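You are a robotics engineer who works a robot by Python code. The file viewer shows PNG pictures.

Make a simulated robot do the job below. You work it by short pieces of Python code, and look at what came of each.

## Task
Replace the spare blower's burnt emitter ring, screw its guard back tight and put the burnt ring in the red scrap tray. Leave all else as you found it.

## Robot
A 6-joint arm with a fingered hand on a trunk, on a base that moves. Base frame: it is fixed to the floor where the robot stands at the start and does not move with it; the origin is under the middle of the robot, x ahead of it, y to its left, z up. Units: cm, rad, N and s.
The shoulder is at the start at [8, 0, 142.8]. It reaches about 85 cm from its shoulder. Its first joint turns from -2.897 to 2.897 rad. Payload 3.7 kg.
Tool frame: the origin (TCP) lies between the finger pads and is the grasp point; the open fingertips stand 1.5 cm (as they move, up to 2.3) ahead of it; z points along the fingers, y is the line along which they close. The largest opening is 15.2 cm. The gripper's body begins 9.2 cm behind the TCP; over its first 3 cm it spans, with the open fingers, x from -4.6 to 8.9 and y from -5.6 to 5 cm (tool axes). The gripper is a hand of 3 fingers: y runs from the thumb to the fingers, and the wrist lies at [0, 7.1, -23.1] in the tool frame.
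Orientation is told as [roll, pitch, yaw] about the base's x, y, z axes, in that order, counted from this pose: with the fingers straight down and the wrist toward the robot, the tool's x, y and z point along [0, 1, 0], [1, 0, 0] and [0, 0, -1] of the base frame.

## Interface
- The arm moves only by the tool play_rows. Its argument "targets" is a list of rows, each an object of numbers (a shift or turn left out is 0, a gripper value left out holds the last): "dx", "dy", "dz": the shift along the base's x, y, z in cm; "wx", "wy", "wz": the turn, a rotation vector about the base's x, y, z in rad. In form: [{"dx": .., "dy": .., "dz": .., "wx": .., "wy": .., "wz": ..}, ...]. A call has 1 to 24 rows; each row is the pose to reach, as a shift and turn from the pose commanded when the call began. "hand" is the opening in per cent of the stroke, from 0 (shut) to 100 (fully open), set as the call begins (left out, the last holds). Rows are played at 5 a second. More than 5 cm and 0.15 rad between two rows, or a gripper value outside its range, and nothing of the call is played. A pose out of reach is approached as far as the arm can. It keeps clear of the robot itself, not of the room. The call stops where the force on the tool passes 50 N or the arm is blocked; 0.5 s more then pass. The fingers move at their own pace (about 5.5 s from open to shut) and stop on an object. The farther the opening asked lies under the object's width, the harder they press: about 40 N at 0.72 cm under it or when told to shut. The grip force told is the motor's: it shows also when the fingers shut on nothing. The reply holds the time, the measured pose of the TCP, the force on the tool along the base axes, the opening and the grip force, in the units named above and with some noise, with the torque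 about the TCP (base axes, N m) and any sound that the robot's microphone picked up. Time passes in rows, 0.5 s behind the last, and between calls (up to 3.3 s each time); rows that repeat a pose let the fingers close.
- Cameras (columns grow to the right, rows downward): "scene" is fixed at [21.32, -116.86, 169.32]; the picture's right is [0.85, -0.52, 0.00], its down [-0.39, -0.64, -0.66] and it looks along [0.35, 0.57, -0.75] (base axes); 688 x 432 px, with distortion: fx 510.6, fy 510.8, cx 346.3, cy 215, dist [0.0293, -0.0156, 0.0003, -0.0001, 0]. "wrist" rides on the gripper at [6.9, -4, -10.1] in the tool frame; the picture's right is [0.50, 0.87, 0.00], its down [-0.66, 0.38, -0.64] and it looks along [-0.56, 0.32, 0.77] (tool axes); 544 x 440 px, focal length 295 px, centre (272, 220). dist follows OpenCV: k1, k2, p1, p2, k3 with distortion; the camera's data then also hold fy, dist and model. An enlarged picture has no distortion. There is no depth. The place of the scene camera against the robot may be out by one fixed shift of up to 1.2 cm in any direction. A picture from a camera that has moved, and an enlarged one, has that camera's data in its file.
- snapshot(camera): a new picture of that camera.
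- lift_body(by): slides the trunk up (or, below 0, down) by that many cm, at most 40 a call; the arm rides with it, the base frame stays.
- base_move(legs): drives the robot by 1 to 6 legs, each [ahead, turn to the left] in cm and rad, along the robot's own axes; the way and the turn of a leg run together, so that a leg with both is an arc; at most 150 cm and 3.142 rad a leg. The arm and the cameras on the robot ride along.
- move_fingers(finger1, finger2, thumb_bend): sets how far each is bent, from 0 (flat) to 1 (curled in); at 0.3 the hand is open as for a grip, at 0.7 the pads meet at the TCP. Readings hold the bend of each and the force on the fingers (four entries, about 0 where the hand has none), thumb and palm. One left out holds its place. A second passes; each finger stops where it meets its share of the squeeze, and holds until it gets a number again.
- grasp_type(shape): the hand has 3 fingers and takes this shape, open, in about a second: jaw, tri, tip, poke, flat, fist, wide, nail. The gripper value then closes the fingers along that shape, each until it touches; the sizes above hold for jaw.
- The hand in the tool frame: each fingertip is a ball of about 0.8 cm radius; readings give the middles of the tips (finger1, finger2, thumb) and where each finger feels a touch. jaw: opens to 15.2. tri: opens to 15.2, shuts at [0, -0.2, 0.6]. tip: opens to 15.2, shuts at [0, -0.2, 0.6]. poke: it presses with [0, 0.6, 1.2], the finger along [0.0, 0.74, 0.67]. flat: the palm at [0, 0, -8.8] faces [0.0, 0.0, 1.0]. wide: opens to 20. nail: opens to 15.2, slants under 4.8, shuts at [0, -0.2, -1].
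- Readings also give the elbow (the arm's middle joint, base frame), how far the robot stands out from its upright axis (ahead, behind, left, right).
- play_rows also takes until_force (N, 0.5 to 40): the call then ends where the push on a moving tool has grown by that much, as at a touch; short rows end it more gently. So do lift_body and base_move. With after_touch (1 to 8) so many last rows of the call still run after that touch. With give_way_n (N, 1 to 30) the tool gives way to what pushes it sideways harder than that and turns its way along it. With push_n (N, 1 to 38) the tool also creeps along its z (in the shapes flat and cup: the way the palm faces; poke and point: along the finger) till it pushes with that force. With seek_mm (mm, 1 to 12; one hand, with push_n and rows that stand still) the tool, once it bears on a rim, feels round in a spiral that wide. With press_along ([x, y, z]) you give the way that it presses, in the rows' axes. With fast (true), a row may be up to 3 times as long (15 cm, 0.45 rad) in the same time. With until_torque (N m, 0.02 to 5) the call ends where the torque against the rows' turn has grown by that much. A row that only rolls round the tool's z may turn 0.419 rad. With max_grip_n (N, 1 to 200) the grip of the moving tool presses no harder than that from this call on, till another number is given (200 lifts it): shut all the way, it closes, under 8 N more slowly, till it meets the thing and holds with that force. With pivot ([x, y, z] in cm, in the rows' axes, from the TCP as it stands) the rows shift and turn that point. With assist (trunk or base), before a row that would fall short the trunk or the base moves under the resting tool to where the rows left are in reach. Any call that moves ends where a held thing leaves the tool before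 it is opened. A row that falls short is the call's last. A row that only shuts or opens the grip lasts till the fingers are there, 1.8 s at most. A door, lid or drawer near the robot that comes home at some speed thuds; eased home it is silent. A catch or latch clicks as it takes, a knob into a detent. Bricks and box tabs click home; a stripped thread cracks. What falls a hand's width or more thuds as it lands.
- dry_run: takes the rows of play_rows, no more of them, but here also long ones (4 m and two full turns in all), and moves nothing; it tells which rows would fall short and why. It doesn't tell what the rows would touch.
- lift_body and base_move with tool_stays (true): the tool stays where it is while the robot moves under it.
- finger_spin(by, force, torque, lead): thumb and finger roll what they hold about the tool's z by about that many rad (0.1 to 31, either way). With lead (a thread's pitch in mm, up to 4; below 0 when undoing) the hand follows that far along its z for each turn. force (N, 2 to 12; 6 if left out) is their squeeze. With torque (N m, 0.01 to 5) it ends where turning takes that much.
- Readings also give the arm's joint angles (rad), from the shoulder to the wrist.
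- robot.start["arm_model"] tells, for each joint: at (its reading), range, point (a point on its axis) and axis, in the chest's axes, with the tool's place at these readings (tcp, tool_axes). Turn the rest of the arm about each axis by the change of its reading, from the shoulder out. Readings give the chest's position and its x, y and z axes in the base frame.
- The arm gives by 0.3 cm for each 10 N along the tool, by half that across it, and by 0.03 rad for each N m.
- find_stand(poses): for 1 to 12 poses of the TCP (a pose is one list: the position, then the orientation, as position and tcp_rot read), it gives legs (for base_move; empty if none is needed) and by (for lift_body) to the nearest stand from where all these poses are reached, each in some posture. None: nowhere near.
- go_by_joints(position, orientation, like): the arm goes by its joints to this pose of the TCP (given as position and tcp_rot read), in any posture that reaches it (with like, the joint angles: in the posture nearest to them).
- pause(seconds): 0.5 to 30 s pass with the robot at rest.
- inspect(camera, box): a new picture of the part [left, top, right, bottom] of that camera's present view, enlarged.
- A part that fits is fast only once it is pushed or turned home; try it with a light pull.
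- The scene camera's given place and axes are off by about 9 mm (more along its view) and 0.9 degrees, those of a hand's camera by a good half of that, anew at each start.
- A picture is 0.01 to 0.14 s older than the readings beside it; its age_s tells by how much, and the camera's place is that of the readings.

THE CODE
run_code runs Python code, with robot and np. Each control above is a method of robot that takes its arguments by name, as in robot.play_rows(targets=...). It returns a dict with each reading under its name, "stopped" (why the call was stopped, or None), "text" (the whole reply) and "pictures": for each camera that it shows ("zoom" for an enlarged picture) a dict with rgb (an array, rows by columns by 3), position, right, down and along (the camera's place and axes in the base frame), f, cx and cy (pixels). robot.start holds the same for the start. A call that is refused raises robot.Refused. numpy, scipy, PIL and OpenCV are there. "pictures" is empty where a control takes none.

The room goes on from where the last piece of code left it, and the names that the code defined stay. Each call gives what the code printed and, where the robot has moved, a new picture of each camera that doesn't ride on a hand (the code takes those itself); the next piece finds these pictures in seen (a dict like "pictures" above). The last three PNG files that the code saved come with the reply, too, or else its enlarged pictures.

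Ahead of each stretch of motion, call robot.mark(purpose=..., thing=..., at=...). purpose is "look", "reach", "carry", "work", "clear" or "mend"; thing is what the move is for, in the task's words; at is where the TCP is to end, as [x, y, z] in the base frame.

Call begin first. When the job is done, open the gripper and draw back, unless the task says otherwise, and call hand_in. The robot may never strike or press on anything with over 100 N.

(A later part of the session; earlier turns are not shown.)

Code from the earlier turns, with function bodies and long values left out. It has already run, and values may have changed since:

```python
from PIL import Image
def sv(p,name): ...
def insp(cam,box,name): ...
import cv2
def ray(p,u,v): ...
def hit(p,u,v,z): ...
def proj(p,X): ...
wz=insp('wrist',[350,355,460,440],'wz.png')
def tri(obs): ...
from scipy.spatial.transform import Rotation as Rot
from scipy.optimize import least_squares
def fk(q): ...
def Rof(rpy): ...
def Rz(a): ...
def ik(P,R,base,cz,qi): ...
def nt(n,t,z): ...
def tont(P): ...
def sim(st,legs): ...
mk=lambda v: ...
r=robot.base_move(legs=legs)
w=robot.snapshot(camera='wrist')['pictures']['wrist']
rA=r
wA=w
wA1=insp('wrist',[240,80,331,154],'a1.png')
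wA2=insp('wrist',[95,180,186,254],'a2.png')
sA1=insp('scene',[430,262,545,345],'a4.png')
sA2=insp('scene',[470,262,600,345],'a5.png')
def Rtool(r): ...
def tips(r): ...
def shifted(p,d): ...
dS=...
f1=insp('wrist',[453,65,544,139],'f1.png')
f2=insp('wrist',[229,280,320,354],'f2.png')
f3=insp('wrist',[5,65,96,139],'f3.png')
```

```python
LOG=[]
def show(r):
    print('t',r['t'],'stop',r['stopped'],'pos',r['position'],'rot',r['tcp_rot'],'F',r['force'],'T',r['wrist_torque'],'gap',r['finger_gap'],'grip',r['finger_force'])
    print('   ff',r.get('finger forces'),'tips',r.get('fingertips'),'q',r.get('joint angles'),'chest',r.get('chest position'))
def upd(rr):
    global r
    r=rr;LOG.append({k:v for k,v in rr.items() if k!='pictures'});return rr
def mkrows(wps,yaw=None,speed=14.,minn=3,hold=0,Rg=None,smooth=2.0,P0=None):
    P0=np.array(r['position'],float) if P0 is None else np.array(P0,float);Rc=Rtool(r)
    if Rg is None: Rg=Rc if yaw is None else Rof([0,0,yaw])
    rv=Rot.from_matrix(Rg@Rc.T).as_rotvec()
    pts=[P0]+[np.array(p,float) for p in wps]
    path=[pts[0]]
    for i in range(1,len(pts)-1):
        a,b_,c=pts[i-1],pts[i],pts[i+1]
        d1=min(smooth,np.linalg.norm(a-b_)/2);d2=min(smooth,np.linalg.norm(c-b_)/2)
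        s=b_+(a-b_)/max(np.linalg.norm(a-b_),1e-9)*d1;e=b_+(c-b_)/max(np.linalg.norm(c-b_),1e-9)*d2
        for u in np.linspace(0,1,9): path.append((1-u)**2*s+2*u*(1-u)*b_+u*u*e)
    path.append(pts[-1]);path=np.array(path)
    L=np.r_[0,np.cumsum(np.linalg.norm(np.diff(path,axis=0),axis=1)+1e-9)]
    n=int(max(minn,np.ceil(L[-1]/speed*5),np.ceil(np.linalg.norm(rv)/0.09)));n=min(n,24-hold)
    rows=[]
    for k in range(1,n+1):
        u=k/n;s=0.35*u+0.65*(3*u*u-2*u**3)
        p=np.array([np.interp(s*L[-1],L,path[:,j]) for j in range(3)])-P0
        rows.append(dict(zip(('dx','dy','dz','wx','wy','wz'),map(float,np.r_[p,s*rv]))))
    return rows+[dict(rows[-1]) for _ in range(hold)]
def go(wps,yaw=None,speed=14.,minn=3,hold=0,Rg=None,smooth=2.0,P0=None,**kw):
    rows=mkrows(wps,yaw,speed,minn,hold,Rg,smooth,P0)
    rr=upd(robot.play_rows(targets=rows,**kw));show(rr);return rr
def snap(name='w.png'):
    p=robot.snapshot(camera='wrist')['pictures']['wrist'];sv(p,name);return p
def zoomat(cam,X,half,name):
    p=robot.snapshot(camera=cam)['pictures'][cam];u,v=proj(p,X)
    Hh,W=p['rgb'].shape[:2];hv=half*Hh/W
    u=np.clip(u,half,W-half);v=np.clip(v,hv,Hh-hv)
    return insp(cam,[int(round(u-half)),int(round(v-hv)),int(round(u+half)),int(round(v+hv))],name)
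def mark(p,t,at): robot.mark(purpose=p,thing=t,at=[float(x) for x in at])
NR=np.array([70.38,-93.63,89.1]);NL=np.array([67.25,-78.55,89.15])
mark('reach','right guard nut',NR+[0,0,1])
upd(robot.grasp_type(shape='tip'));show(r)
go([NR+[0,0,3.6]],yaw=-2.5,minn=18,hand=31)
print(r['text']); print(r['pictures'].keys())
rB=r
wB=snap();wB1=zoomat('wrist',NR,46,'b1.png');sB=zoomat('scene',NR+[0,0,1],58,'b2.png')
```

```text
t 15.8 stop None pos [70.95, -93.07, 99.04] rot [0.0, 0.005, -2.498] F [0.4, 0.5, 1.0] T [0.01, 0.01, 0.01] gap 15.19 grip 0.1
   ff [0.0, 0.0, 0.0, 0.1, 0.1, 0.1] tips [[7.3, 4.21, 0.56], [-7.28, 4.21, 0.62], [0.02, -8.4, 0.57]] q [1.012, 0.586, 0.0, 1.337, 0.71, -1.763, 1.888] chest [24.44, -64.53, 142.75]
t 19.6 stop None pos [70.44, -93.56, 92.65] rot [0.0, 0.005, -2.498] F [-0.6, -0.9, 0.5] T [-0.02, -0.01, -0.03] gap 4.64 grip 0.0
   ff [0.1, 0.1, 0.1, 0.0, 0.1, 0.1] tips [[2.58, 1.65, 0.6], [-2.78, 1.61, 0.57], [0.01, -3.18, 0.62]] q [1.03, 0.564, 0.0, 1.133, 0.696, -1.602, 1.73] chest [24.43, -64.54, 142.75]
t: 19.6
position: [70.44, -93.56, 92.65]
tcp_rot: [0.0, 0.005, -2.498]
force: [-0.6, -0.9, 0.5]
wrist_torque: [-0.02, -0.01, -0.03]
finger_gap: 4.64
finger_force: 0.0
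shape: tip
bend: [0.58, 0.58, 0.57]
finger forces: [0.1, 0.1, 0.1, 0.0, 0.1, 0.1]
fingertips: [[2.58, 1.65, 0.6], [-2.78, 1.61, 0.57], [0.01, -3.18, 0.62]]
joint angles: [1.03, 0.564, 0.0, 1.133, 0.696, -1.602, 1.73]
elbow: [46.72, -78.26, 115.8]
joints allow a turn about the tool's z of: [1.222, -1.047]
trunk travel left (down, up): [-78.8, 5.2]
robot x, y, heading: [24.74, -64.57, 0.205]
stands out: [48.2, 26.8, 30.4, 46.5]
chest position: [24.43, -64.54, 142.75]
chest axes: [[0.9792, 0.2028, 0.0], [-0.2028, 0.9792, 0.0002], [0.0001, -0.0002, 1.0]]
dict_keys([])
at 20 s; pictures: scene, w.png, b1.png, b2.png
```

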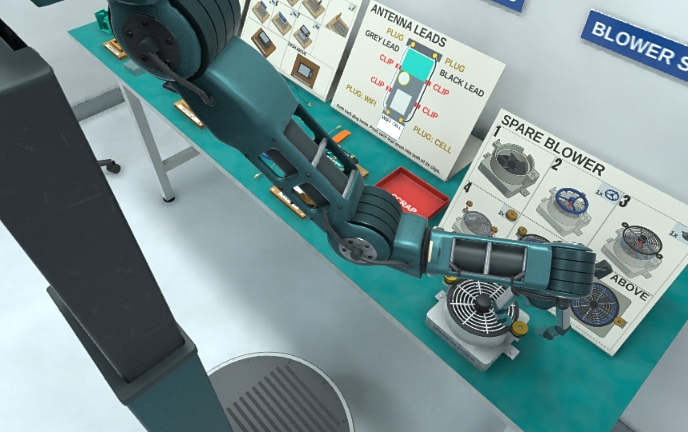

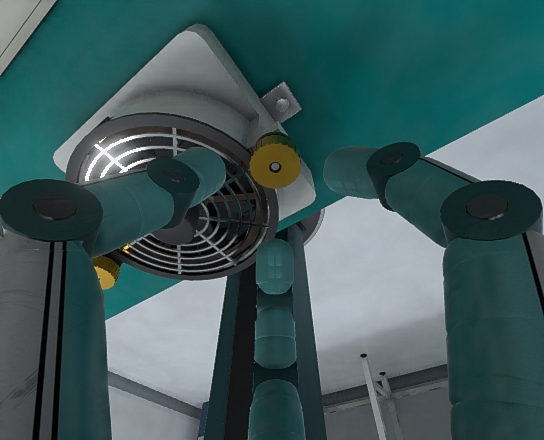

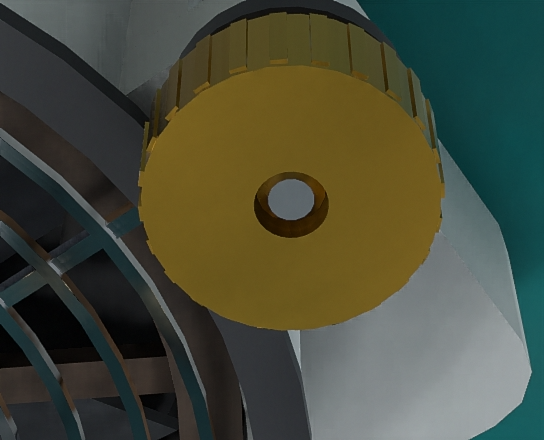

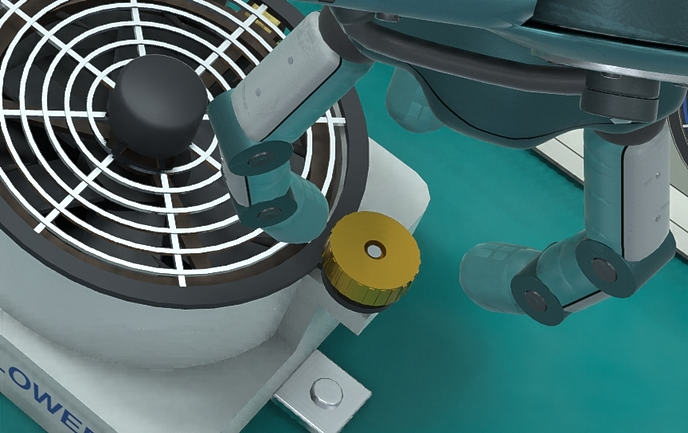

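```python
print(tri([(wA1,273,264.5),(wB1,291.3,204.7)]))
print(tri([(wA1,273,264.5),(wB1,291.3,204.7),(shifted(sA1,dS),513,338)]))
a=229/wA1['f'];b_=306/wB1['f'];dd=(wB1['position']-wA1['position'])@wA1['along']
dB=dd*a/(b_-a);print('depthB',dB,'dia',dB*b_)
o,d=ray(wB1,291.3,204.7);print(o+d*dB/(d@wB1['along']))
for z in (88.8,89.0,89.2): 
    X=hit(wB1,291.3,204.7,z);XA=hit(wA1,273,264.5,z)
    print(z,X,XA,'dia',b_*((X-wB1['position'])@wB1['along']),a*((XA-wA1['position'])@wA1['along']), 'L',hit(wA2,260.5,253.5,z))
print([proj(wB,t) for t in tips(rB)])
print([proj(shifted(sB,dS),t) for t in tips(rB)])
g=insp('wrist',[160,115,390,301],'g.png')
im=np.array(g['rgb']).copy()
for t in tips(rB):
    u,v=proj(g,t);rad=g['f']*0.8/np.linalg.norm(t-g['position']);cv2.circle(im,(int(u),int(v)),int(rad),(255,255,0),1)
Image.fromarray(im).save('g.png')
im=np.array(sB['rgb']).copy()
for t in tips(rB):
    u,v=proj(shifted(sB,dS),t);rad=sB['f']*0.8/np.linalg.norm(t-sB['position']);cv2.circle(im,(int(u),int(v)),int(rad),(255,255,0),1)
Image.fromarray(im).save('g2.png')
Image.fromarray(wz['rgb'][240:380,350:500]).resize((750,700),Image.LANCZOS).save('g3.png')
print(wz['f'],(NL-wz['position'])@wz['along'])
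```

```text
(array([ 70.085, -93.631,  88.354]), [0.04, 0.04])
(array([ 70.384, -93.685,  89.024]), [0.02, 0.12, 0.11])
depthB 14.778768927090464 dia 2.5961899602099328
[ 70.808 -93.965  89.759]
88.8 [ 70.297 -93.76   88.8  ] [ 70.284 -93.65   88.8  ] dia 2.7873419949549776 2.743449138855625 L [ 66.947 -77.906  88.8  ]
89.0 [ 70.404 -93.802  89.   ] [ 70.361 -93.673  89.   ] dia 2.7474658576880966 2.7166314542138297 L [ 67.057 -78.083  89.   ]
89.2 [ 70.51  -93.845  89.2  ] [ 70.439 -93.697  89.2  ] dia 2.7075897204212143 2.689813769572035 L [ 67.167 -78.261  89.2  ]
[array([334.741, 175.644]), array([270.789, 252.311]), array([204.601, 171.799])]
[array([485.675, 272.189]), array([295.825, 209.283]), array([418.736, 107.017])]
1456.9 57.562108
at 20 s; pictures: g.png, g2.png, g3.png
```

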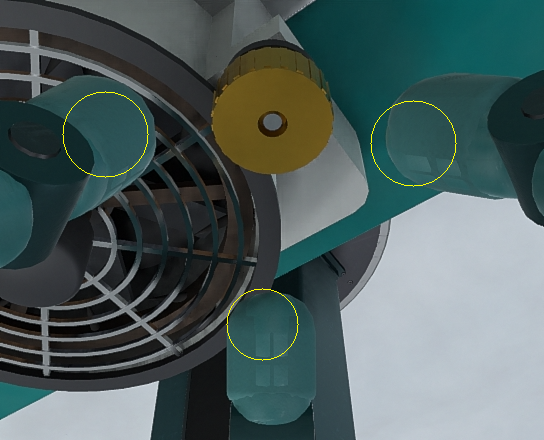

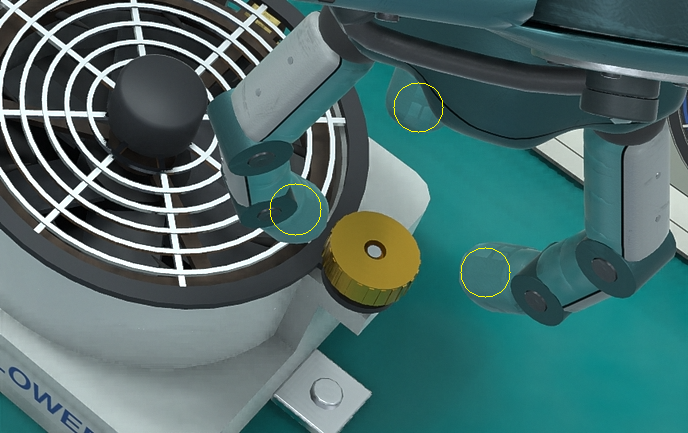

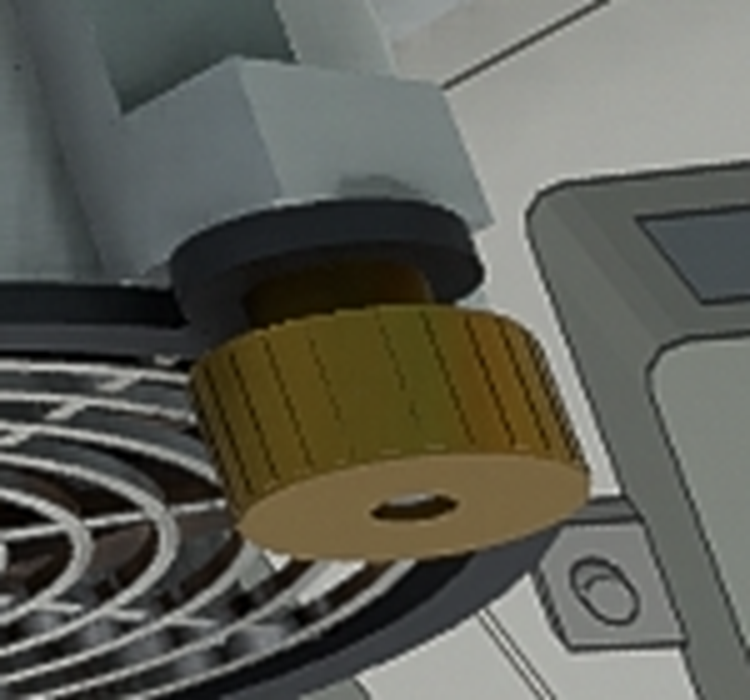

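```python
NR=np.array([70.42,-93.62,89.1])
mark('reach','right guard nut',NR)
go([NR+[0,0,0.05]],yaw=-2.5,minn=6,hand=24,until_force=6)
rC0=r;wC0=zoomat('wrist',NR,46,'c0.png')
upd(robot.play_rows(targets=[{}],hand=0,max_grip_n=6));show(r);print(r['text'])
rC=r
wC=zoomat('wrist',NR,80,'c1.png');sC=zoomat('scene',NR+[0,0,1],58,'c2.png')
```

```text
t 21.5 stop None pos [70.33, -93.66, 89.17] rot [0.004, -0.006, -2.498] F [0.2, 0.7, 0.2] T [-0.01, -0.01, 0.03] gap 3.65 grip 0.1
   ff [0.0, 0.0, 0.1, 0.0, 0.0, 0.0] tips [[2.32, 1.28, 0.63], [-2.31, 1.32, 0.62], [0.08, -2.59, 0.61]] q [1.026, 0.572, 0.0, 0.988, 0.691, -1.492, 1.642] chest [24.43, -64.54, 142.75]
t 22.7 stop None pos [70.31, -93.68, 89.17] rot [0.004, -0.006, -2.498] F [-1.4, -0.1, 0.0] T [0.01, -0.01, 0.01] gap 2.14 grip 5.4
   ff [5.3, 5.6, 0.1, 0.0, 4.6, 0.0] tips [[1.54, 0.93, 0.63], [-1.56, 0.92, 0.57], [0.01, -1.94, 0.6]] q [1.026, 0.572, 0.0, 0.988, 0.691, -1.494, 1.642] chest [24.44, -64.56, 142.75]
t: 22.7
position: [70.31, -93.68, 89.17]
tcp_rot: [0.004, -0.006, -2.498]
force: [-1.4, -0.1, 0.0]
mean force: [-0.34, -0.22, 0.22]
wrist_torque: [0.01, -0.01, 0.01]
finger_gap: 2.14
finger_force: 5.4
shape: tip
bend: [0.65, 0.65, 0.64]
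finger forces: [5.3, 5.6, 0.1, 0.0, 4.6, 0.0]
fingertips: [[1.54, 0.93, 0.63], [-1.56, 0.92, 0.57], [0.01, -1.94, 0.6]]
touch: [[0.93, 0.72, 0.64], [-1.09, 0.55, 0.59], [0.06, -1.28, 0.61]]
joint angles: [1.026, 0.572, 0.0, 0.988, 0.691, -1.494, 1.642]
elbow: [46.78, -78.63, 116.1]
joints allow a turn about the tool's z of: [1.222, -0.698]
trunk travel left (down, up): [-78.8, 5.2]
robot x, y, heading: [24.74, -64.57, 0.205]
stands out: [48.3, 26.8, 30.4, 46.3]
chest position: [24.44, -64.56, 142.75]
chest axes: [[0.9792, 0.2027, 0.0], [-0.2027, 0.9792, 0.0003], [0.0001, -0.0003, 1.0]]
at 23 s; pictures: scene, c0.png, c1.png, c2.png
```

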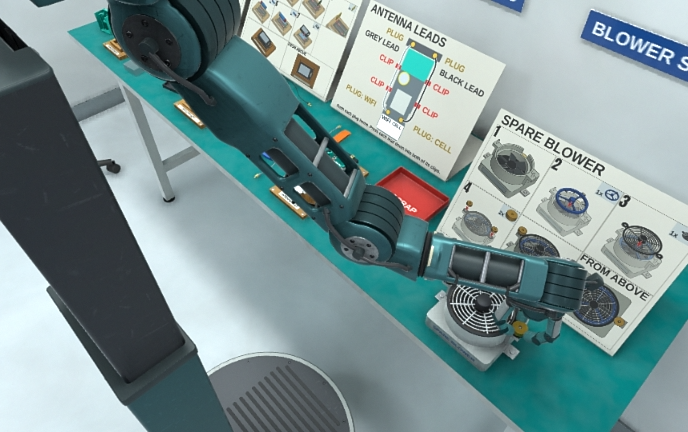

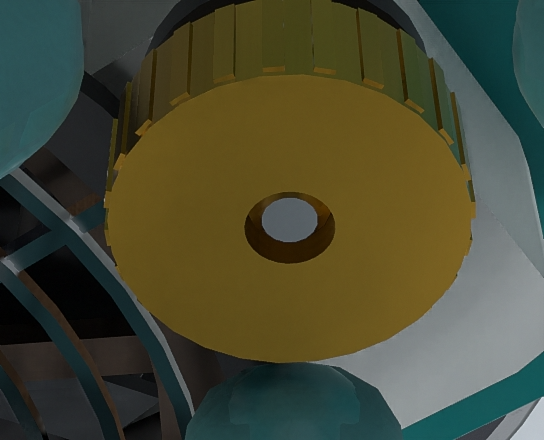

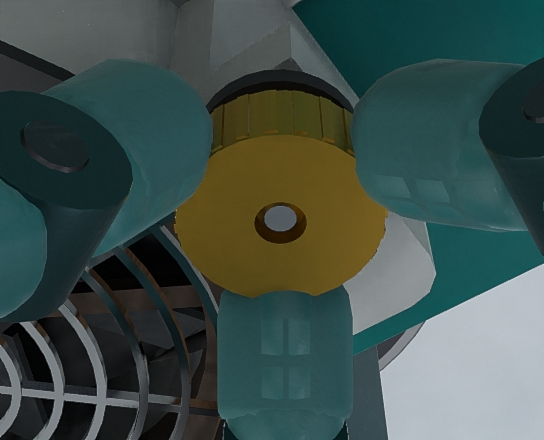

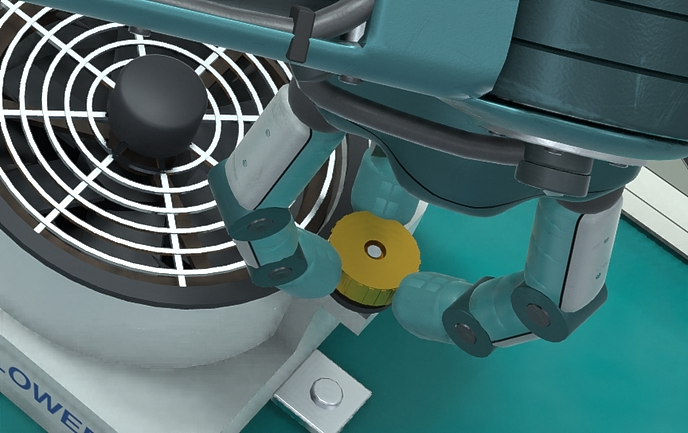

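```python
mark('work','right guard nut',NR+[0,0,0.5])
upd(robot.finger_spin(by=-6.3,force=10,lead=-1.0));print(r['text'])
rD=r
wD=zoomat('wrist',NR,46,'c1.png');sD=zoomat('scene',NR+[0,0,1],58,'c2.png')
```

```text
t: 75.1
position: [70.45, -93.61, 89.09]
tcp_rot: [-0.005, -0.007, -2.482]
force: [0.2, 0.1, 0.8]
mean force: [-0.21, -0.02, -0.11]
wrist_torque: [-0.01, -0.03, 0.0]
finger_gap: 3.24
finger_force: 0.0
shape: tip
bend: [0.62, 0.62, 0.61]
finger forces: [0.0, 0.1, 0.0, 0.1, 0.0, 0.0]
fingertips: [[2.11, 1.16, 0.6], [-2.06, 1.25, 0.66], [0.07, -2.47, 0.58]]
joint angles: [1.025, 0.586, 0.0, 0.962, 0.691, -1.499, 1.632]
elbow: [47.15, -78.85, 116.29]
trunk travel left (down, up): [-78.8, 5.2]
robot x, y, heading: [24.74, -64.57, 0.205]
stands out: [48.5, 26.8, 30.4, 46.5]
chest position: [24.43, -64.53, 142.76]
chest axes: [[0.9792, 0.2027, 0.0], [-0.2027, 0.9792, 0.0001], [0.0, -0.0001, 1.0]]
fingers rolled: -6.301
strokes: 6
at 75 s; pictures: scene, c1.png, c2.png
```

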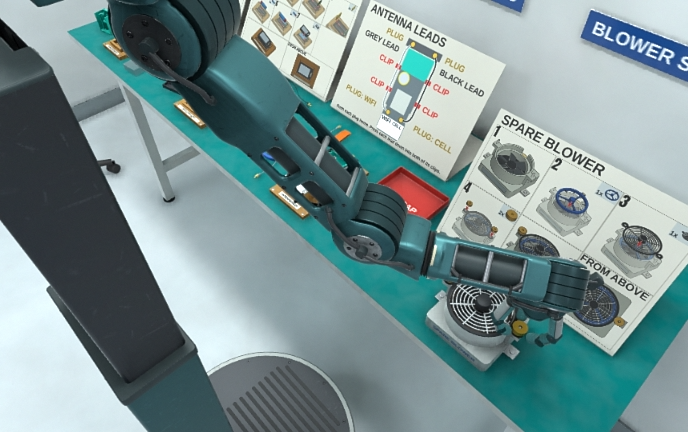

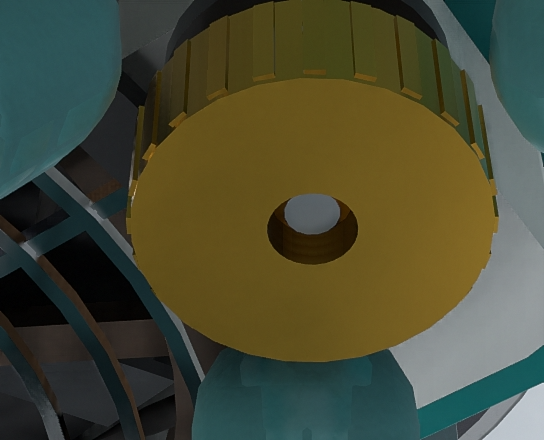

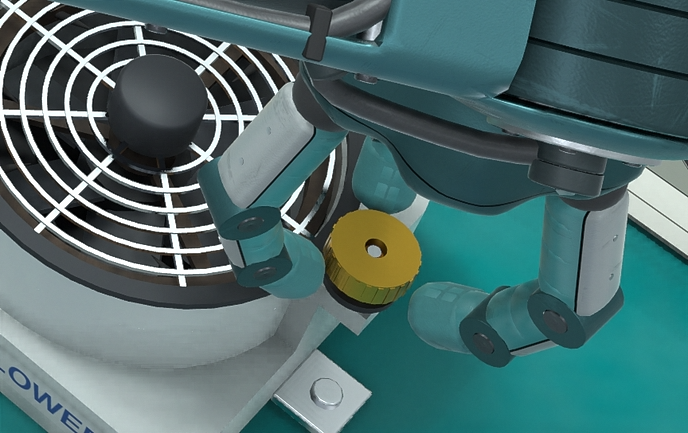

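```python
import time
t0=time.time()
upd(robot.finger_spin(by=-25,force=8,lead=-1.0)); print(r['text']); print(time.time()-t0)
wE=zoomat('wrist',NR,60,'c1.png');sE=zoomat('scene',NR+[0,0,1],58,'c2.png')
```

```text
t: 136.5
position: [70.34, -93.58, 89.22]
tcp_rot: [0.002, -0.002, -2.132]
force: [-0.4, -0.2, -0.1]
mean force: [-0.28, 0.02, -0.1]
wrist_torque: [0.03, 0.04, -0.02]
finger_gap: 2.85
finger_force: 0.0
shape: tip
bend: [0.62, 0.62, 0.62]
finger forces: [0.0, 0.0, 0.0, 0.0, 0.0, 0.0]
fingertips: [[2.11, 1.16, 0.6], [-2.1, 1.23, 0.72], [-0.05, -2.38, 0.7]]
joint angles: [1.023, 0.695, 0.0, 0.759, 0.67, -1.644, 1.295]
elbow: [49.02, -80.94, 118.56]
trunk travel left (down, up): [-78.8, 5.2]
robot x, y, heading: [24.74, -64.57, 0.205]
stands out: [49.8, 26.8, 30.4, 48.7]
chest position: [24.43, -64.53, 142.76]
chest axes: [[0.9792, 0.2028, 0.0], [-0.2028, 0.9792, 0.0001], [0.0, -0.0001, 1.0]]
fingers rolled: -7.679
strokes: 7
72.38010668754578
at 137 s; pictures: scene, c1.png, c2.png
```

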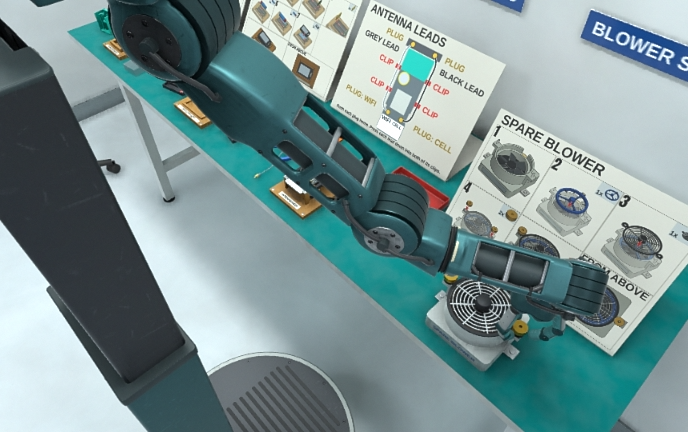

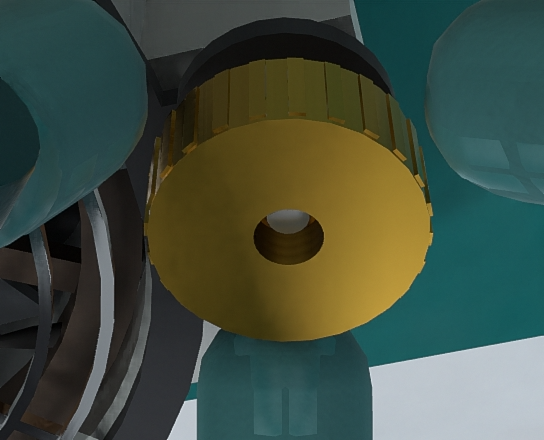

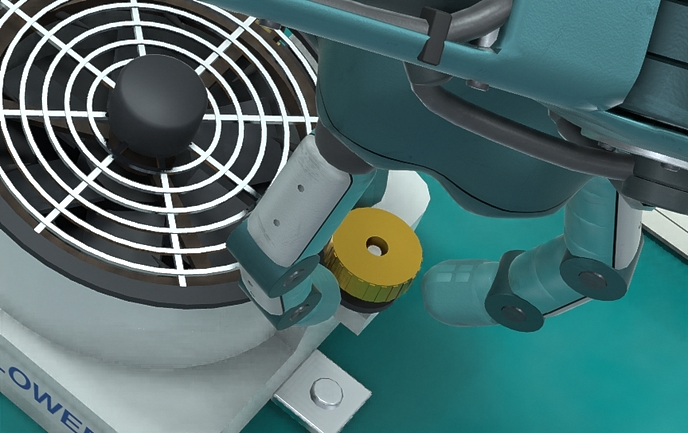

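```python
print({k:v for k,v in r.items() if k not in('text','pictures')})
```

```text
{'stopped': None, 't': 136.5, 'position': [70.34, -93.58, 89.22], 'tcp_rot': [0.002, -0.002, -2.132], 'force': [-0.4, -0.2, -0.1], 'mean force': [-0.28, 0.02, -0.1], 'wrist_torque': [0.03, 0.04, -0.02], 'finger_gap': 2.85, 'finger_force': 0.0, 'shape': 'tip', 'bend': [0.62, 0.62, 0.62], 'finger forces': [0.0, 0.0, 0.0, 0.0, 0.0, 0.0], 'fingertips': [[2.11, 1.16, 0.6], [-2.1, 1.23, 0.72], [-0.05, -2.38, 0.7]], 'joint angles': [1.023, 0.695, 0.0, 0.759, 0.67, -1.644, 1.295], 'elbow': [49.02, -80.94, 118.56], 'trunk travel left (down, up)': [-78.8, 5.2], 'robot x, y, heading': [24.74, -64.57, 0.205], 'stands out': [49.8, 26.8, 30.4, 48.7], 'chest position': [24.43, -64.53, 142.76], 'chest axes': [[0.9792, 0.2028, 0.0], [-0.2028, 0.9792, 0.0001], [0.0, -0.0001, 1.0]], 'fingers rolled': -7.679, 'strokes': 7}
at 137 s; pictures: none, as the robot has not moved
```

```python
def spin(**kw):
    upd(robot.finger_spin(**kw));show(r)
    print('   ',{k:v for k,v in r.items() if k not in LOG[0] and k not in('pictures',)})
spin(by=-25,force=8,lead=-1.0)
wE=zoomat('wrist',NR,60,'c1.png');sE=zoomat('scene',NR+[0,0,1],58,'c2.png')
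```

```text
t 204.6 stop None pos [70.42, -93.63, 89.28] rot [0.014, -0.007, -2.129] F [0.7, -0.6, 0.6] T [0.02, -0.02, -0.01] gap 2.78 grip 0.0
   ff [0.0, 0.1, 0.0, 0.0, 0.0, 0.0] tips [[1.89, 1.13, 0.66], [-2.03, 1.1, 0.68], [0.02, -2.34, 0.57]] q [1.023, 0.681, 0.0, 0.792, 0.67, -1.651, 1.297] chest [24.43, -64.53, 142.76]
    {'mean force': [-0.03, 0.11, -0.22], 'fingers rolled': -8.378, 'strokes': 8}
at 205 s; pictures: scene, c1.png, c2.png
```

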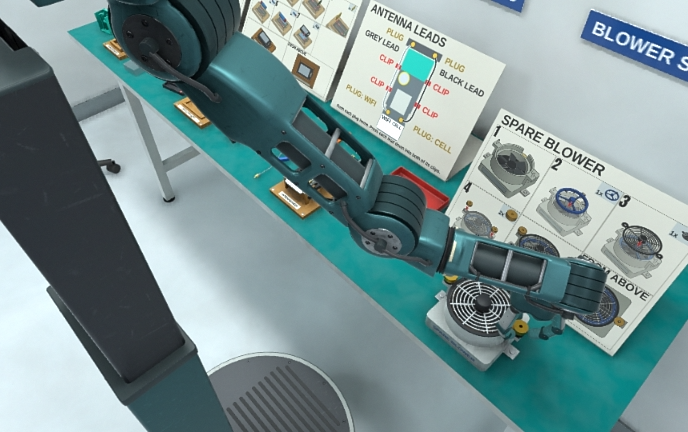

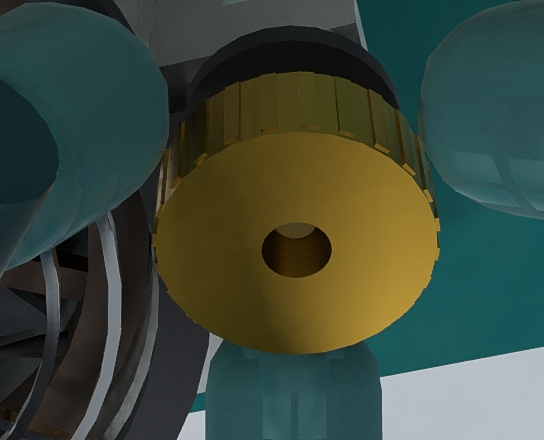

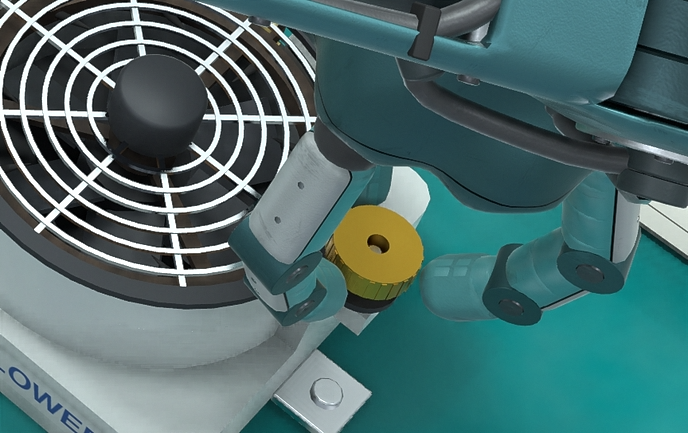

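```python
spin(by=-25,force=8,lead=-1.6)
wE=zoomat('wrist',NR,60,'c1.png');sE=zoomat('scene',NR+[0,0,1],58,'c2.png')
```

```text
t 228.7 stop it has come off its thread and is still held pos [70.44, -93.76, 89.79] rot [0.012, 0.009, -2.125] F [-0.3, 1.0, 0.1] T [0.01, -0.02, 0.01] gap 2.07 grip 7.3
   ff [7.7, 7.4, 0.0, 0.0, 7.5, 0.0] tips [[1.57, 0.94, 0.61], [-1.62, 0.93, 0.59], [-0.02, -1.85, 0.64]] q [1.028, 0.686, 0.0, 0.799, 0.681, -1.669, 1.299] chest [24.44, -64.54, 142.76]
    {'touch': [[1.06, 0.63, 0.63], [-1.07, 0.69, 0.62], [-0.01, -1.33, 0.49]], 'fingers rolled': -3.142, 'strokes': 3}
at 229 s; pictures: scene, c1.png, c2.png
```

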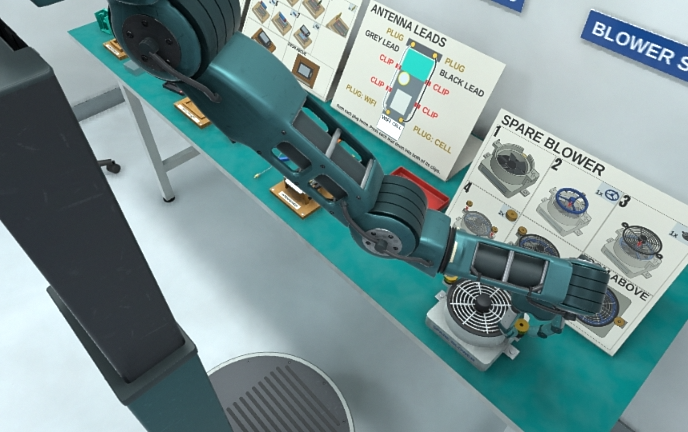

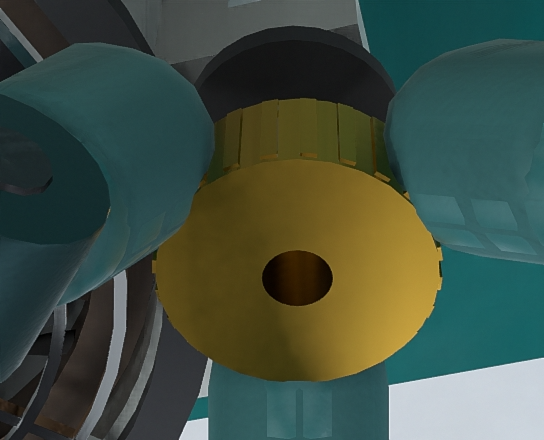

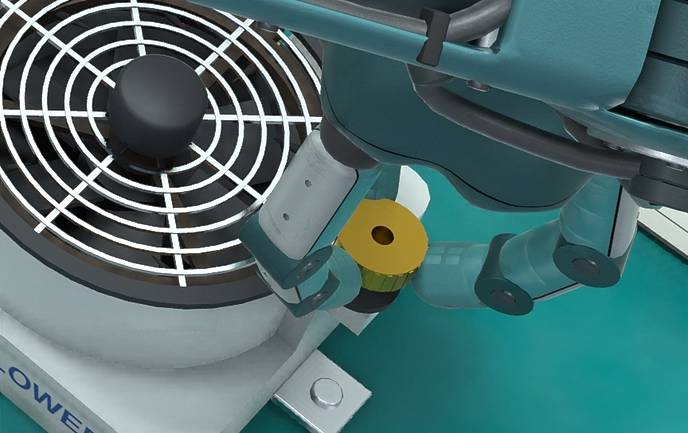

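```python
PK1=nt(44.5,-81.5,81.85)
mark('carry','right guard nut',PK1)
P=np.array(r['position'])
go([[70.40,-93.66,91.6]],yaw=-2.13,minn=4,until_force=5)
if r['stopped'] is None:
    go([[70.40,-93.66,94],[PK1[0],PK1[1],94],PK1+[0,0,1.6]],yaw=-2.4,speed=13,smooth=3)
rF=r
wF=snap();wF1=zoomat('wrist',r['position'],60,'c1.png');sF=zoomat('scene',PK1,58,'c2.png')
```

```text
t 229.9 stop None pos [70.44, -93.48, 91.57] rot [0.002, -0.001, -2.124] F [0.7, -0.9, -0.5] T [-0.01, 0.0, 0.02] gap 2.03 grip 6.0
   ff [5.8, 5.6, 0.0, 0.1, 6.1, 0.0] tips [[1.57, 0.94, 0.61], [-1.62, 0.93, 0.59], [-0.02, -1.85, 0.64]] q [1.023, 0.672, 0.0, 0.899, 0.679, -1.735, 1.363] chest [24.43, -64.54, 142.75]
t 233.1 stop None pos [60.0, -70.73, 83.39] rot [-0.006, 0.0, -2.403] F [-1.0, 0.6, -1.4] T [-0.02, 0.01, 0.0] gap 2.06 grip 6.0
   ff [5.8, 5.7, 0.1, 0.0, 6.1, 0.1] tips [[1.57, 0.94, 0.61], [-1.62, 0.93, 0.59], [-0.02, -1.85, 0.64]] q [0.716, -0.117, 0.0, 1.747, 0.665, -1.417, 1.862] chest [24.45, -64.55, 142.76]
at 233 s; pictures: scene, w.png, c1.png, c2.png
```

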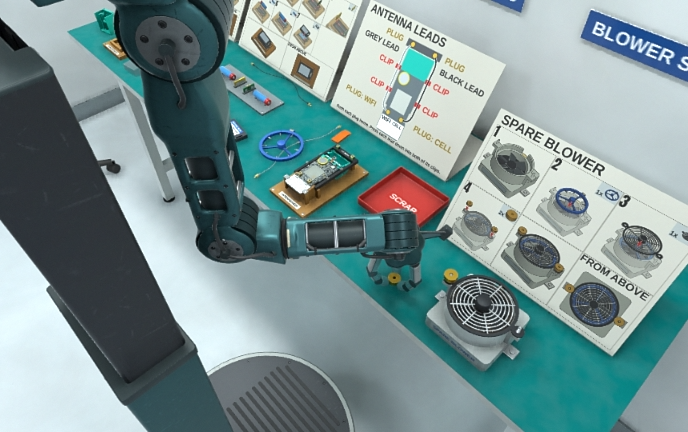

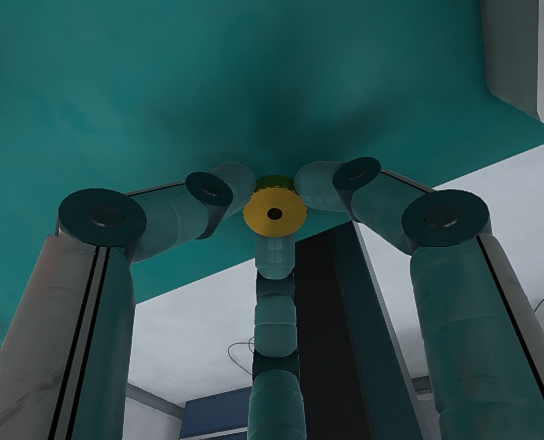

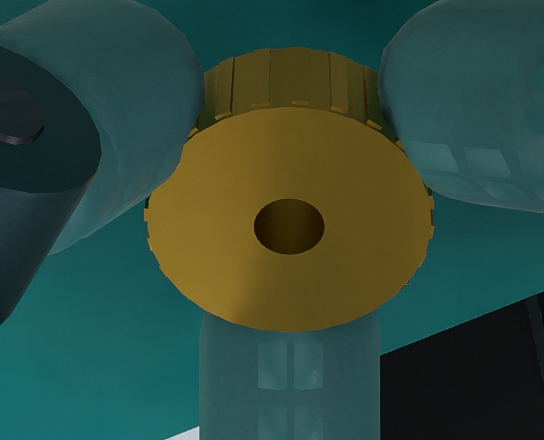

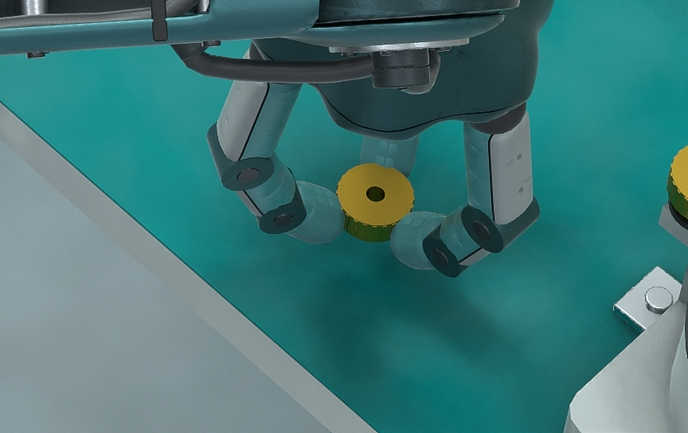

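```python
def down(dist,step=0.15,f=2.0,**kw):
    n=int(np.ceil(dist/step));n=min(n,24)
    rr=upd(robot.play_rows(targets=[{'dz':-dist*(k+1)/n} for k in range(n)],until_force=f,**kw));show(rr);return rr
down(2.8,0.16,2.0)
rG=r
wG=zoomat('wrist',r['position'],60,'c1.png');sG=zoomat('scene',PK1,58,'c2.png')
```

```text
t 236.5 stop stopped in row 14: the force on the tool changed by as much as was asked; the commanded pose now lies on the row's line, as far along as the tool got pos [60.01, -70.8, 81.59] rot [-0.004, -0.002, -2.403] F [0.4, 0.8, 0.8] T [-0.01, 0.02, 0.01] gap 2.12 grip 6.2
   ff [6.6, 5.5, 0.1, 0.0, 6.2, 0.0] tips [[1.57, 0.94, 0.61], [-1.64, 1.02, 0.65], [-0.02, -1.85, 0.64]] q [0.721, -0.108, 0.0, 1.669, 0.675, -1.365, 1.812] chest [24.42, -64.51, 142.75]
at 236 s; pictures: scene, c1.png, c2.png
```

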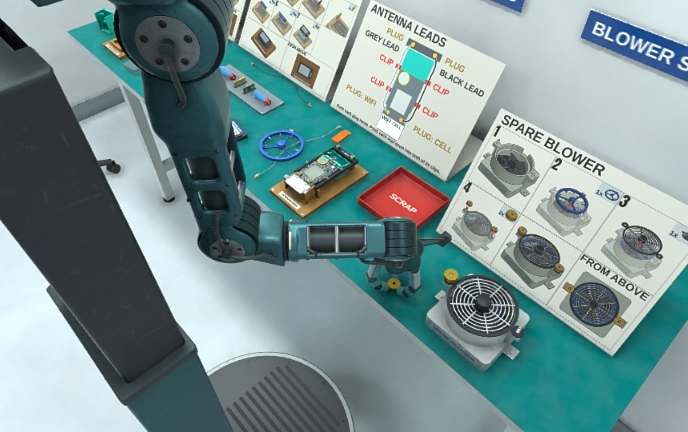

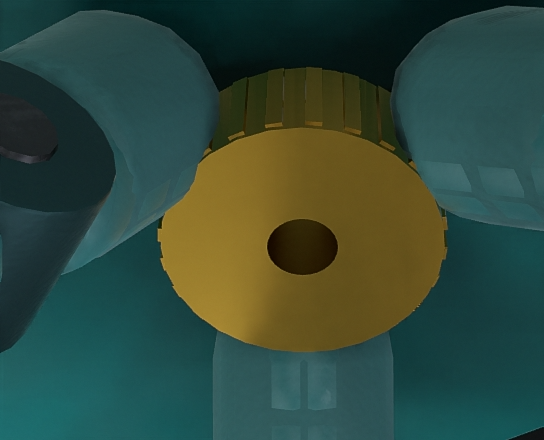

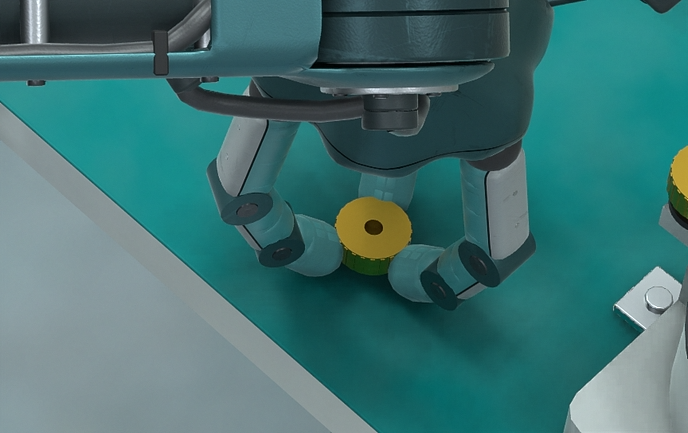

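```python
PK1=np.array(r['position']);
NRc=np.array([70.39,-93.63,89.1]);NL=np.array([67.30,-78.55,89.1])
mark('clear','right guard nut',PK1+[0,0,3])
upd(robot.play_rows(targets=[{}],hand=25));show(r)
rH=r;wH=zoomat('wrist',r['position'],60,'c0.png')
mark('reach','left guard nut',NL)
go([PK1+[0,0,12.4],[NL[0],NL[1],94],NL+[0,0,2.4]],yaw=-2.5,speed=11,smooth=3)
rI=r
wI=zoomat('wrist',NL,60,'c1.png');sI=zoomat('scene',(NL+PK1)/2,70,'c2.png')
```

```text
t 237.9 stop None pos [60.01, -70.8, 81.58] rot [-0.004, -0.002, -2.403] F [-0.4, -0.8, 1.6] T [0.01, 0.0, -0.01] gap 3.78 grip 0.0
   ff [0.3, 0.1, 0.1, 0.0, 0.1, 0.0] tips [[2.34, 1.4, 0.65], [-2.26, 1.4, 0.69], [0.0, -2.66, 0.63]] q [0.721, -0.108, 0.0, 1.667, 0.675, -1.365, 1.812] chest [24.42, -64.52, 142.75]
t 240.6 stop None pos [67.18, -78.65, 91.46] rot [0.002, -0.003, -2.501] F [0.7, -0.2, -0.3] T [-0.03, 0.01, 0.02] gap 3.78 grip 0.1
   ff [0.1, 0.0, 0.0, 0.0, 0.1, 0.0] tips [[2.31, 1.39, 0.63], [-2.4, 1.44, 0.58], [0.0, -2.66, 0.63]] q [0.801, 0.178, 0.0, 1.71, 0.649, -1.611, 2.025] chest [24.42, -64.51, 142.76]
at 241 s; pictures: scene, c0.png, c1.png, c2.png
```

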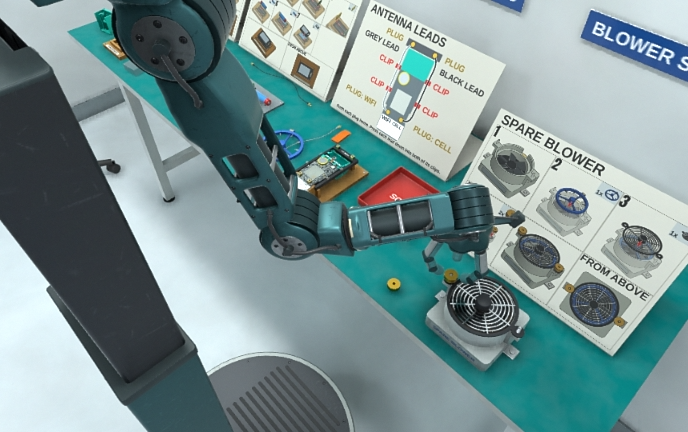

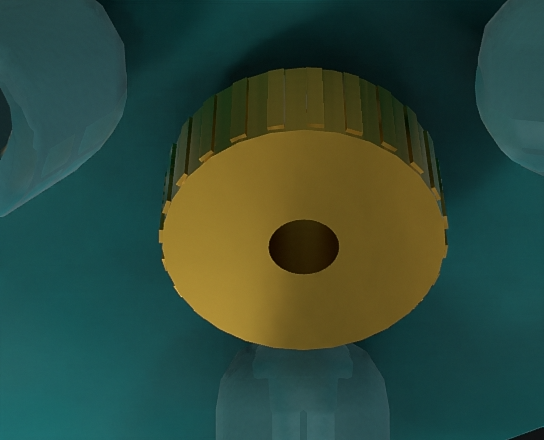

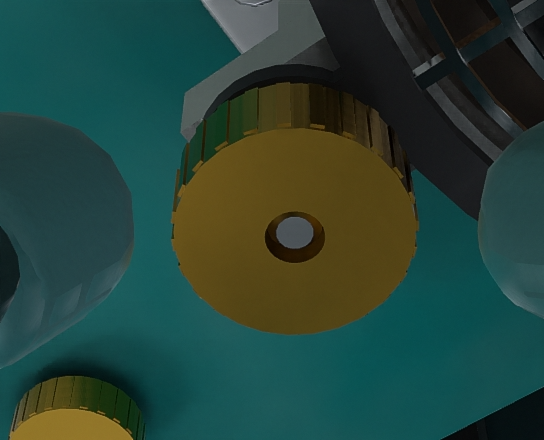

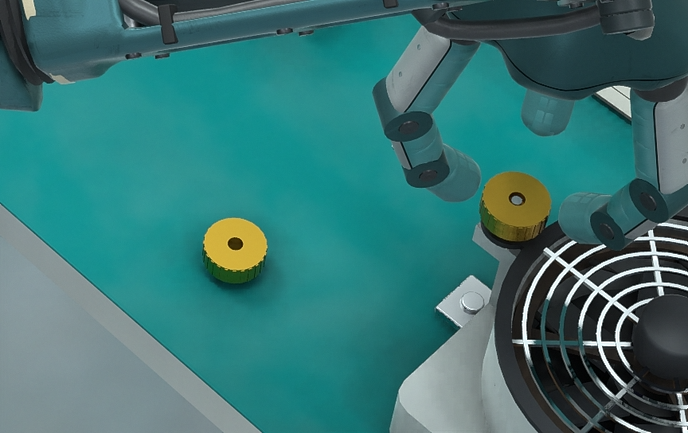

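```python
def Rcam(p): return np.array([p['right'],p['down'],p['along']],float).T
for nm,rr,p in (('A',rA,wA),('A1',rA,wA1),('A2',rA,wA2),('B',rB,wB),('B1',rB,wB1),('C0',rC0,wC0),('C',rC,wC),('D',rD,wD),('F',rF,wF),('F1',rF,wF1),('G',rG,wG),('H',rH,wH),('I',rI,wI)):
    R=Rtool(rr);print(nm,R.T@(p['position']-np.array(rr['position'])),R.T@p['along'],R.T@p['right'],p['f'],p['cx'],p['cy'])
def orig(p,u,v): return np.array([272+(u-p['cx'])/p['f']*294.6,220+(v-p['cy'])/p['f']*294.6])
print(orig(wF1,289,226.5),orig(wG,302,246.5),orig(wH,303.7,246.7),orig(wC,280.5,222.5),orig(wC0,290,227.5),orig(wD,312.5,228.5),orig(wI,295,237),orig(wB1,291.3,204.7))
```

```text
A [  6.8    -4.093 -10.18 ] [-0.558  0.322  0.765] [ 0.5    0.866 -0.   ] 294.6 272.0 220.0
A1 [  6.8    -4.093 -10.18 ] [-0.558  0.322  0.765] [ 0.5    0.866 -0.   ] 1751.6 191.7 832.4
A2 [  6.8    -4.093 -10.18 ] [-0.558  0.322  0.765] [ 0.5    0.866 -0.   ] 1751.6 1053.9 237.8
B [  6.94  -3.97 -10.11] [-0.557  0.324  0.765] [ 0.5    0.866 -0.004] 294.6 272.0 220.0
B1 [  6.94  -3.97 -10.11] [-0.557  0.324  0.765] [ 0.5    0.866 -0.004] 1741.9 272.0 515.7
C0 [  6.887  -4.016 -10.137] [-0.558  0.321  0.765] [0.501 0.865 0.001] 1741.9 277.9 291.0
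C [  6.885  -4.031 -10.127] [-0.557  0.322  0.765] [0.502 0.865 0.001] 1001.6 275.4 259.1
D [  7.017  -3.838 -10.172] [-0.559  0.321  0.764] [0.498 0.867 0.   ] 1728.2 289.6 275.7
F [  7.009  -3.991 -10.062] [-0.559  0.323  0.764] [0.5   0.866 0.   ] 294.6 272.0 220.0
F1 [  7.009  -3.991 -10.062] [-0.559  0.323  0.764] [0.5   0.866 0.   ] 1335.5 276.5 254.0
G [  6.903  -3.774 -10.135] [-0.557  0.321  0.766] [0.501 0.866 0.002] 1335.5 290.1 272.1
H [  6.91   -3.767 -10.135] [-0.558  0.321  0.766] [0.501 0.866 0.002] 1335.5 290.1 272.1
I [  6.931  -3.935 -10.338] [-0.559  0.323  0.764] [0.501 0.865 0.   ] 1335.5 290.1 417.2
[274.757 213.934] [274.625 214.353] [275.    214.397] [273.5   209.235] [274.046 209.261] [275.904 211.954] [273.081 180.249] [275.264 167.402]
at 241 s; pictures: none, as the robot has not moved
```

```python
CM=np.array([6.91,-3.99,-10.12])
def tcp_cam(p):
    Rn=np.array([[0.5,0.866,0],np.cross([-0.558,0.322,0.765],[0.5,0.866,0]),[-0.558,0.322,0.765]]).T
    R=Rcam(p)@Rn.T
    return p['position']-R@CM,R
sS=shifted(sF,dS);sS2=shifted(sG,dS)
print('reading',proj(sS,rF['position']),proj(sS2,rG['position']))
print('cam',proj(sS,tcp_cam(wF1)[0]),proj(sS2,tcp_cam(wG)[0]))
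def holec(p,u,v,rad,thr=None):
    im=np.array(p['rgb']).astype(float);g=im[...,0]+im[...,1]
    yy,xx=np.mgrid[:g.shape[0],:g.shape[1]];m=(xx-u)**2+(yy-v)**2<rad**2
    lo,hi=np.percentile(g[m],5),np.percentile(g[m],90);mm=m&(g<lo+0.7*(hi-lo))
    return xx[mm].mean(),yy[mm].mean()
print('seen',holec(sF,375,193,16),holec(sG,373,227,16))
for nm,rr,p in (('A',rA,wA),('B',rB,wB),('C',rC,wC),('D',rD,wD),('F',rF,wF),('G',rG,wG),('I',rI,wI)):
    pf,Rf,_=fk(rr['joint angles']);A=np.array(rr['chest axes']).T
    print(nm,rr['position'],tcp_cam(p)[0],A@pf+rr['chest position'])
```

```text
reading [373.493 200.944] [371.27  232.037]
cam [375.755 202.474] [369.966 236.559]
seen (np.float64(375.07883817427387), np.float64(193.57261410788382)) (np.float64(373.17446808510635), np.float64(226.89787234042552))
A [70.91, -93.06, 99.06] [ 70.928 -92.911  99.116] [ 70.927 -92.951  99.029]
B [70.44, -93.56, 92.65] [ 70.426 -93.626  92.641] [ 70.228 -93.629  92.547]
C [70.31, -93.68, 89.17] [ 70.333 -93.639  89.17 ] [ 70.244 -93.609  89.063]
D [70.45, -93.61, 89.09] [ 70.396 -93.769  89.147] [ 70.287 -93.579  89.06 ]
F [60.0, -70.73, 83.39] [ 60.051 -70.797  83.342] [ 59.906 -70.732  83.419]
G [60.01, -70.8, 81.59] [ 59.863 -70.93   81.592] [ 59.972 -70.873  81.616]
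I [67.18, -78.65, 91.46] [ 67.127 -78.697  91.692] [ 67.181 -78.655  91.534]
at 241 s; pictures: none, as the robot has not moved
```

```python
al=np.array([-0.558,0.322,0.765]);al/=np.linalg.norm(al);ri=np.array([0.5,0.866,0]);ri-=al*(ri@al);ri/=np.linalg.norm(ri)
RN=np.array([ri,np.cross(al,ri),al]).T
MX=np.zeros(6)
def cal(p,rr,x=None):
    x=MX if x is None else x
    R=Rtool(rr);Rc=R@RN@Rot.from_rotvec(x[3:6]).as_matrix()
    q=dict(p);q['position']=np.array(rr['position'])+R@(CM+RN@x[:3]);q['right'],q['down'],q['along']=Rc.T
    return q
OB=[(wA1,rA,'R',273,264.5,229),(wB1,rB,'R',291.3,204.7,306),(wC0,rC0,'R',290,227.5,370),(wC,rC,'R',280.5,222.5,213),(wA2,rA,'L',260.5,253.5,None),(wI,rI,'L',295,237,247),(wH,rH,'P',303.7,246.7,288)]
def res(v):
    x=v[:6];X={'R':v[6:9],'L':np.r_[v[9:11],v[8]],'P':v[11:14]};D=v[14];e=[]
    for p,rr,k,u,vv,wd in OB:
        q=cal(p,rr,x);dep=(X[k]-q['position'])@q['along']
        e+=list((proj(q,X[k])-[u,vv])/p['f']*dep/0.04)
        if wd: e.append((wd/p['f']*dep-D)/0.015)
    e+=list(x[:3]/0.35)+list(x[3:]/0.007)
    e+=list((v[6:8]-[70.38,-93.62])/0.05)+list((v[11:13]-PK1[:2])/0.06)
    e+=list(((v[9:11]-v[6:8])-[-3.088,15.079])/0.15)
    return np.array(e)
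s=least_squares(res,np.r_[np.zeros(6),NRc,NL[:2],PK1,2.7]);MX=s.x[:6]
print(s.x,np.abs(s.fun).max());print(s.fun)
```

```text
[ -0.109   0.301   0.215   0.004  -0.001   0.002  70.393 -93.63   89.552  67.209 -78.575  59.999 -70.794  82.237   2.627] 1.439252535092771
[-0.942 -0.557  0.364  1.439  1.306  1.22  -0.188 -0.214 -0.337 -0.271 -0.392 -0.23   0.176 -0.412 -0.278  0.468 -0.874  0.028 -0.101 -0.144 -0.312
  0.86   0.616  0.551 -0.2    0.251  0.256 -0.203 -0.176  0.1   -0.642 -0.159]
at 241 s; pictures: none, as the robot has not moved
```

```python
s=least_squares(lambda v:np.r_[res(v),(v[13]-81.88)/0.05],s.x);MX=s.x[:6];print(s.x)
NL=np.array([s.x[9],s.x[10],89.2])
go([[NL[0],NL[1],89.3]],yaw=-2.5,minn=5,until_force=6)
upd(robot.play_rows(targets=[{}],hand=0,max_grip_n=6));show(r)
def centre(rr):
    t=np.array(rr['fingertips'])[:,:2];A=2*(t[1:]-t[0]);b=(t[1:]**2).sum(1)-(t[0]**2).sum();c=np.linalg.solve(A,b)
    return np.array(rr['position'])+Rtool(rr)@np.r_[c,0],c,np.linalg.norm(t[0]-c)
rJ=r;print(centre(rJ),centre(rC),r.get('mean force'))
wJ=zoomat('wrist',NL,60,'c0.png')
if np.linalg.norm(centre(rJ)[1])<0.2:
    mark('work','left guard nut',NL+[0,0,0.6])
    spin(by=-30,force=10,lead=-1.2)
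    wE=zoomat('wrist',NL,60,'c1.png');sE=zoomat('scene',NL+[0,0,1],58,'c2.png')
```

```text
[ -0.117   0.082   0.459   0.004  -0.001   0.002  70.394 -93.632  89.207  67.21  -78.575  59.997 -70.792  81.887   2.631]
t 242.1 stop None pos [67.37, -78.6, 89.39] rot [-0.002, 0.003, -2.503] F [-0.4, -1.0, -0.6] T [-0.04, -0.01, -0.06] gap 3.78 grip 0.1
   ff [0.0, 0.0, 0.0, 0.0, 0.0, 0.1] tips [[2.31, 1.39, 0.63], [-2.4, 1.44, 0.58], [0.0, -2.66, 0.63]] q [0.801, 0.168, 0.0, 1.637, 0.658, -1.545, 1.976] chest [24.43, -64.53, 142.76]
t 243.4 stop None pos [67.41, -78.39, 89.25] rot [-0.002, 0.003, -2.503] F [0.3, 0.4, 0.2] T [-0.01, -0.01, 0.06] gap 2.21 grip 4.2
   ff [3.3, 4.3, 0.1, 0.0, 3.8, 0.1] tips [[1.65, 1.02, 0.67], [-1.68, 0.99, 0.59], [0.0, -1.82, 0.65]] q [0.803, 0.168, 0.0, 1.635, 0.658, -1.543, 1.974] chest [24.43, -64.51, 142.75]
(array([ 67.339, -78.434,  89.25 ]), array([-0.007,  0.083]), np.float64(1.9032151640807538)) (array([ 70.377, -93.622,  89.169]), array([-0.007, -0.088]), np.float64(1.8518174268707102)) [-0.12, 0.16, 0.23]
t 307.8 stop None pos [67.16, -78.59, 89.38] rot [0.004, -0.005, -2.151] F [0.0, 0.6, 0.0] T [-0.02, 0.0, -0.03] gap 3.12 grip 0.1
   ff [0.0, 0.1, 0.1, 0.0, 0.0, 0.1] tips [[2.01, 1.31, 0.48], [-2.02, 1.22, 0.6], [0.0, -2.32, 0.7]] q [0.808, 0.232, 0.0, 1.55, 0.703, -1.744, 1.688] chest [24.43, -64.53, 142.75]
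    {'mean force': [-0.03, -0.05, -0.06], 'fingers rolled': -6.283, 'strokes': 8}
at 308 s; pictures: scene, c0.png, c1.png, c2.png
```

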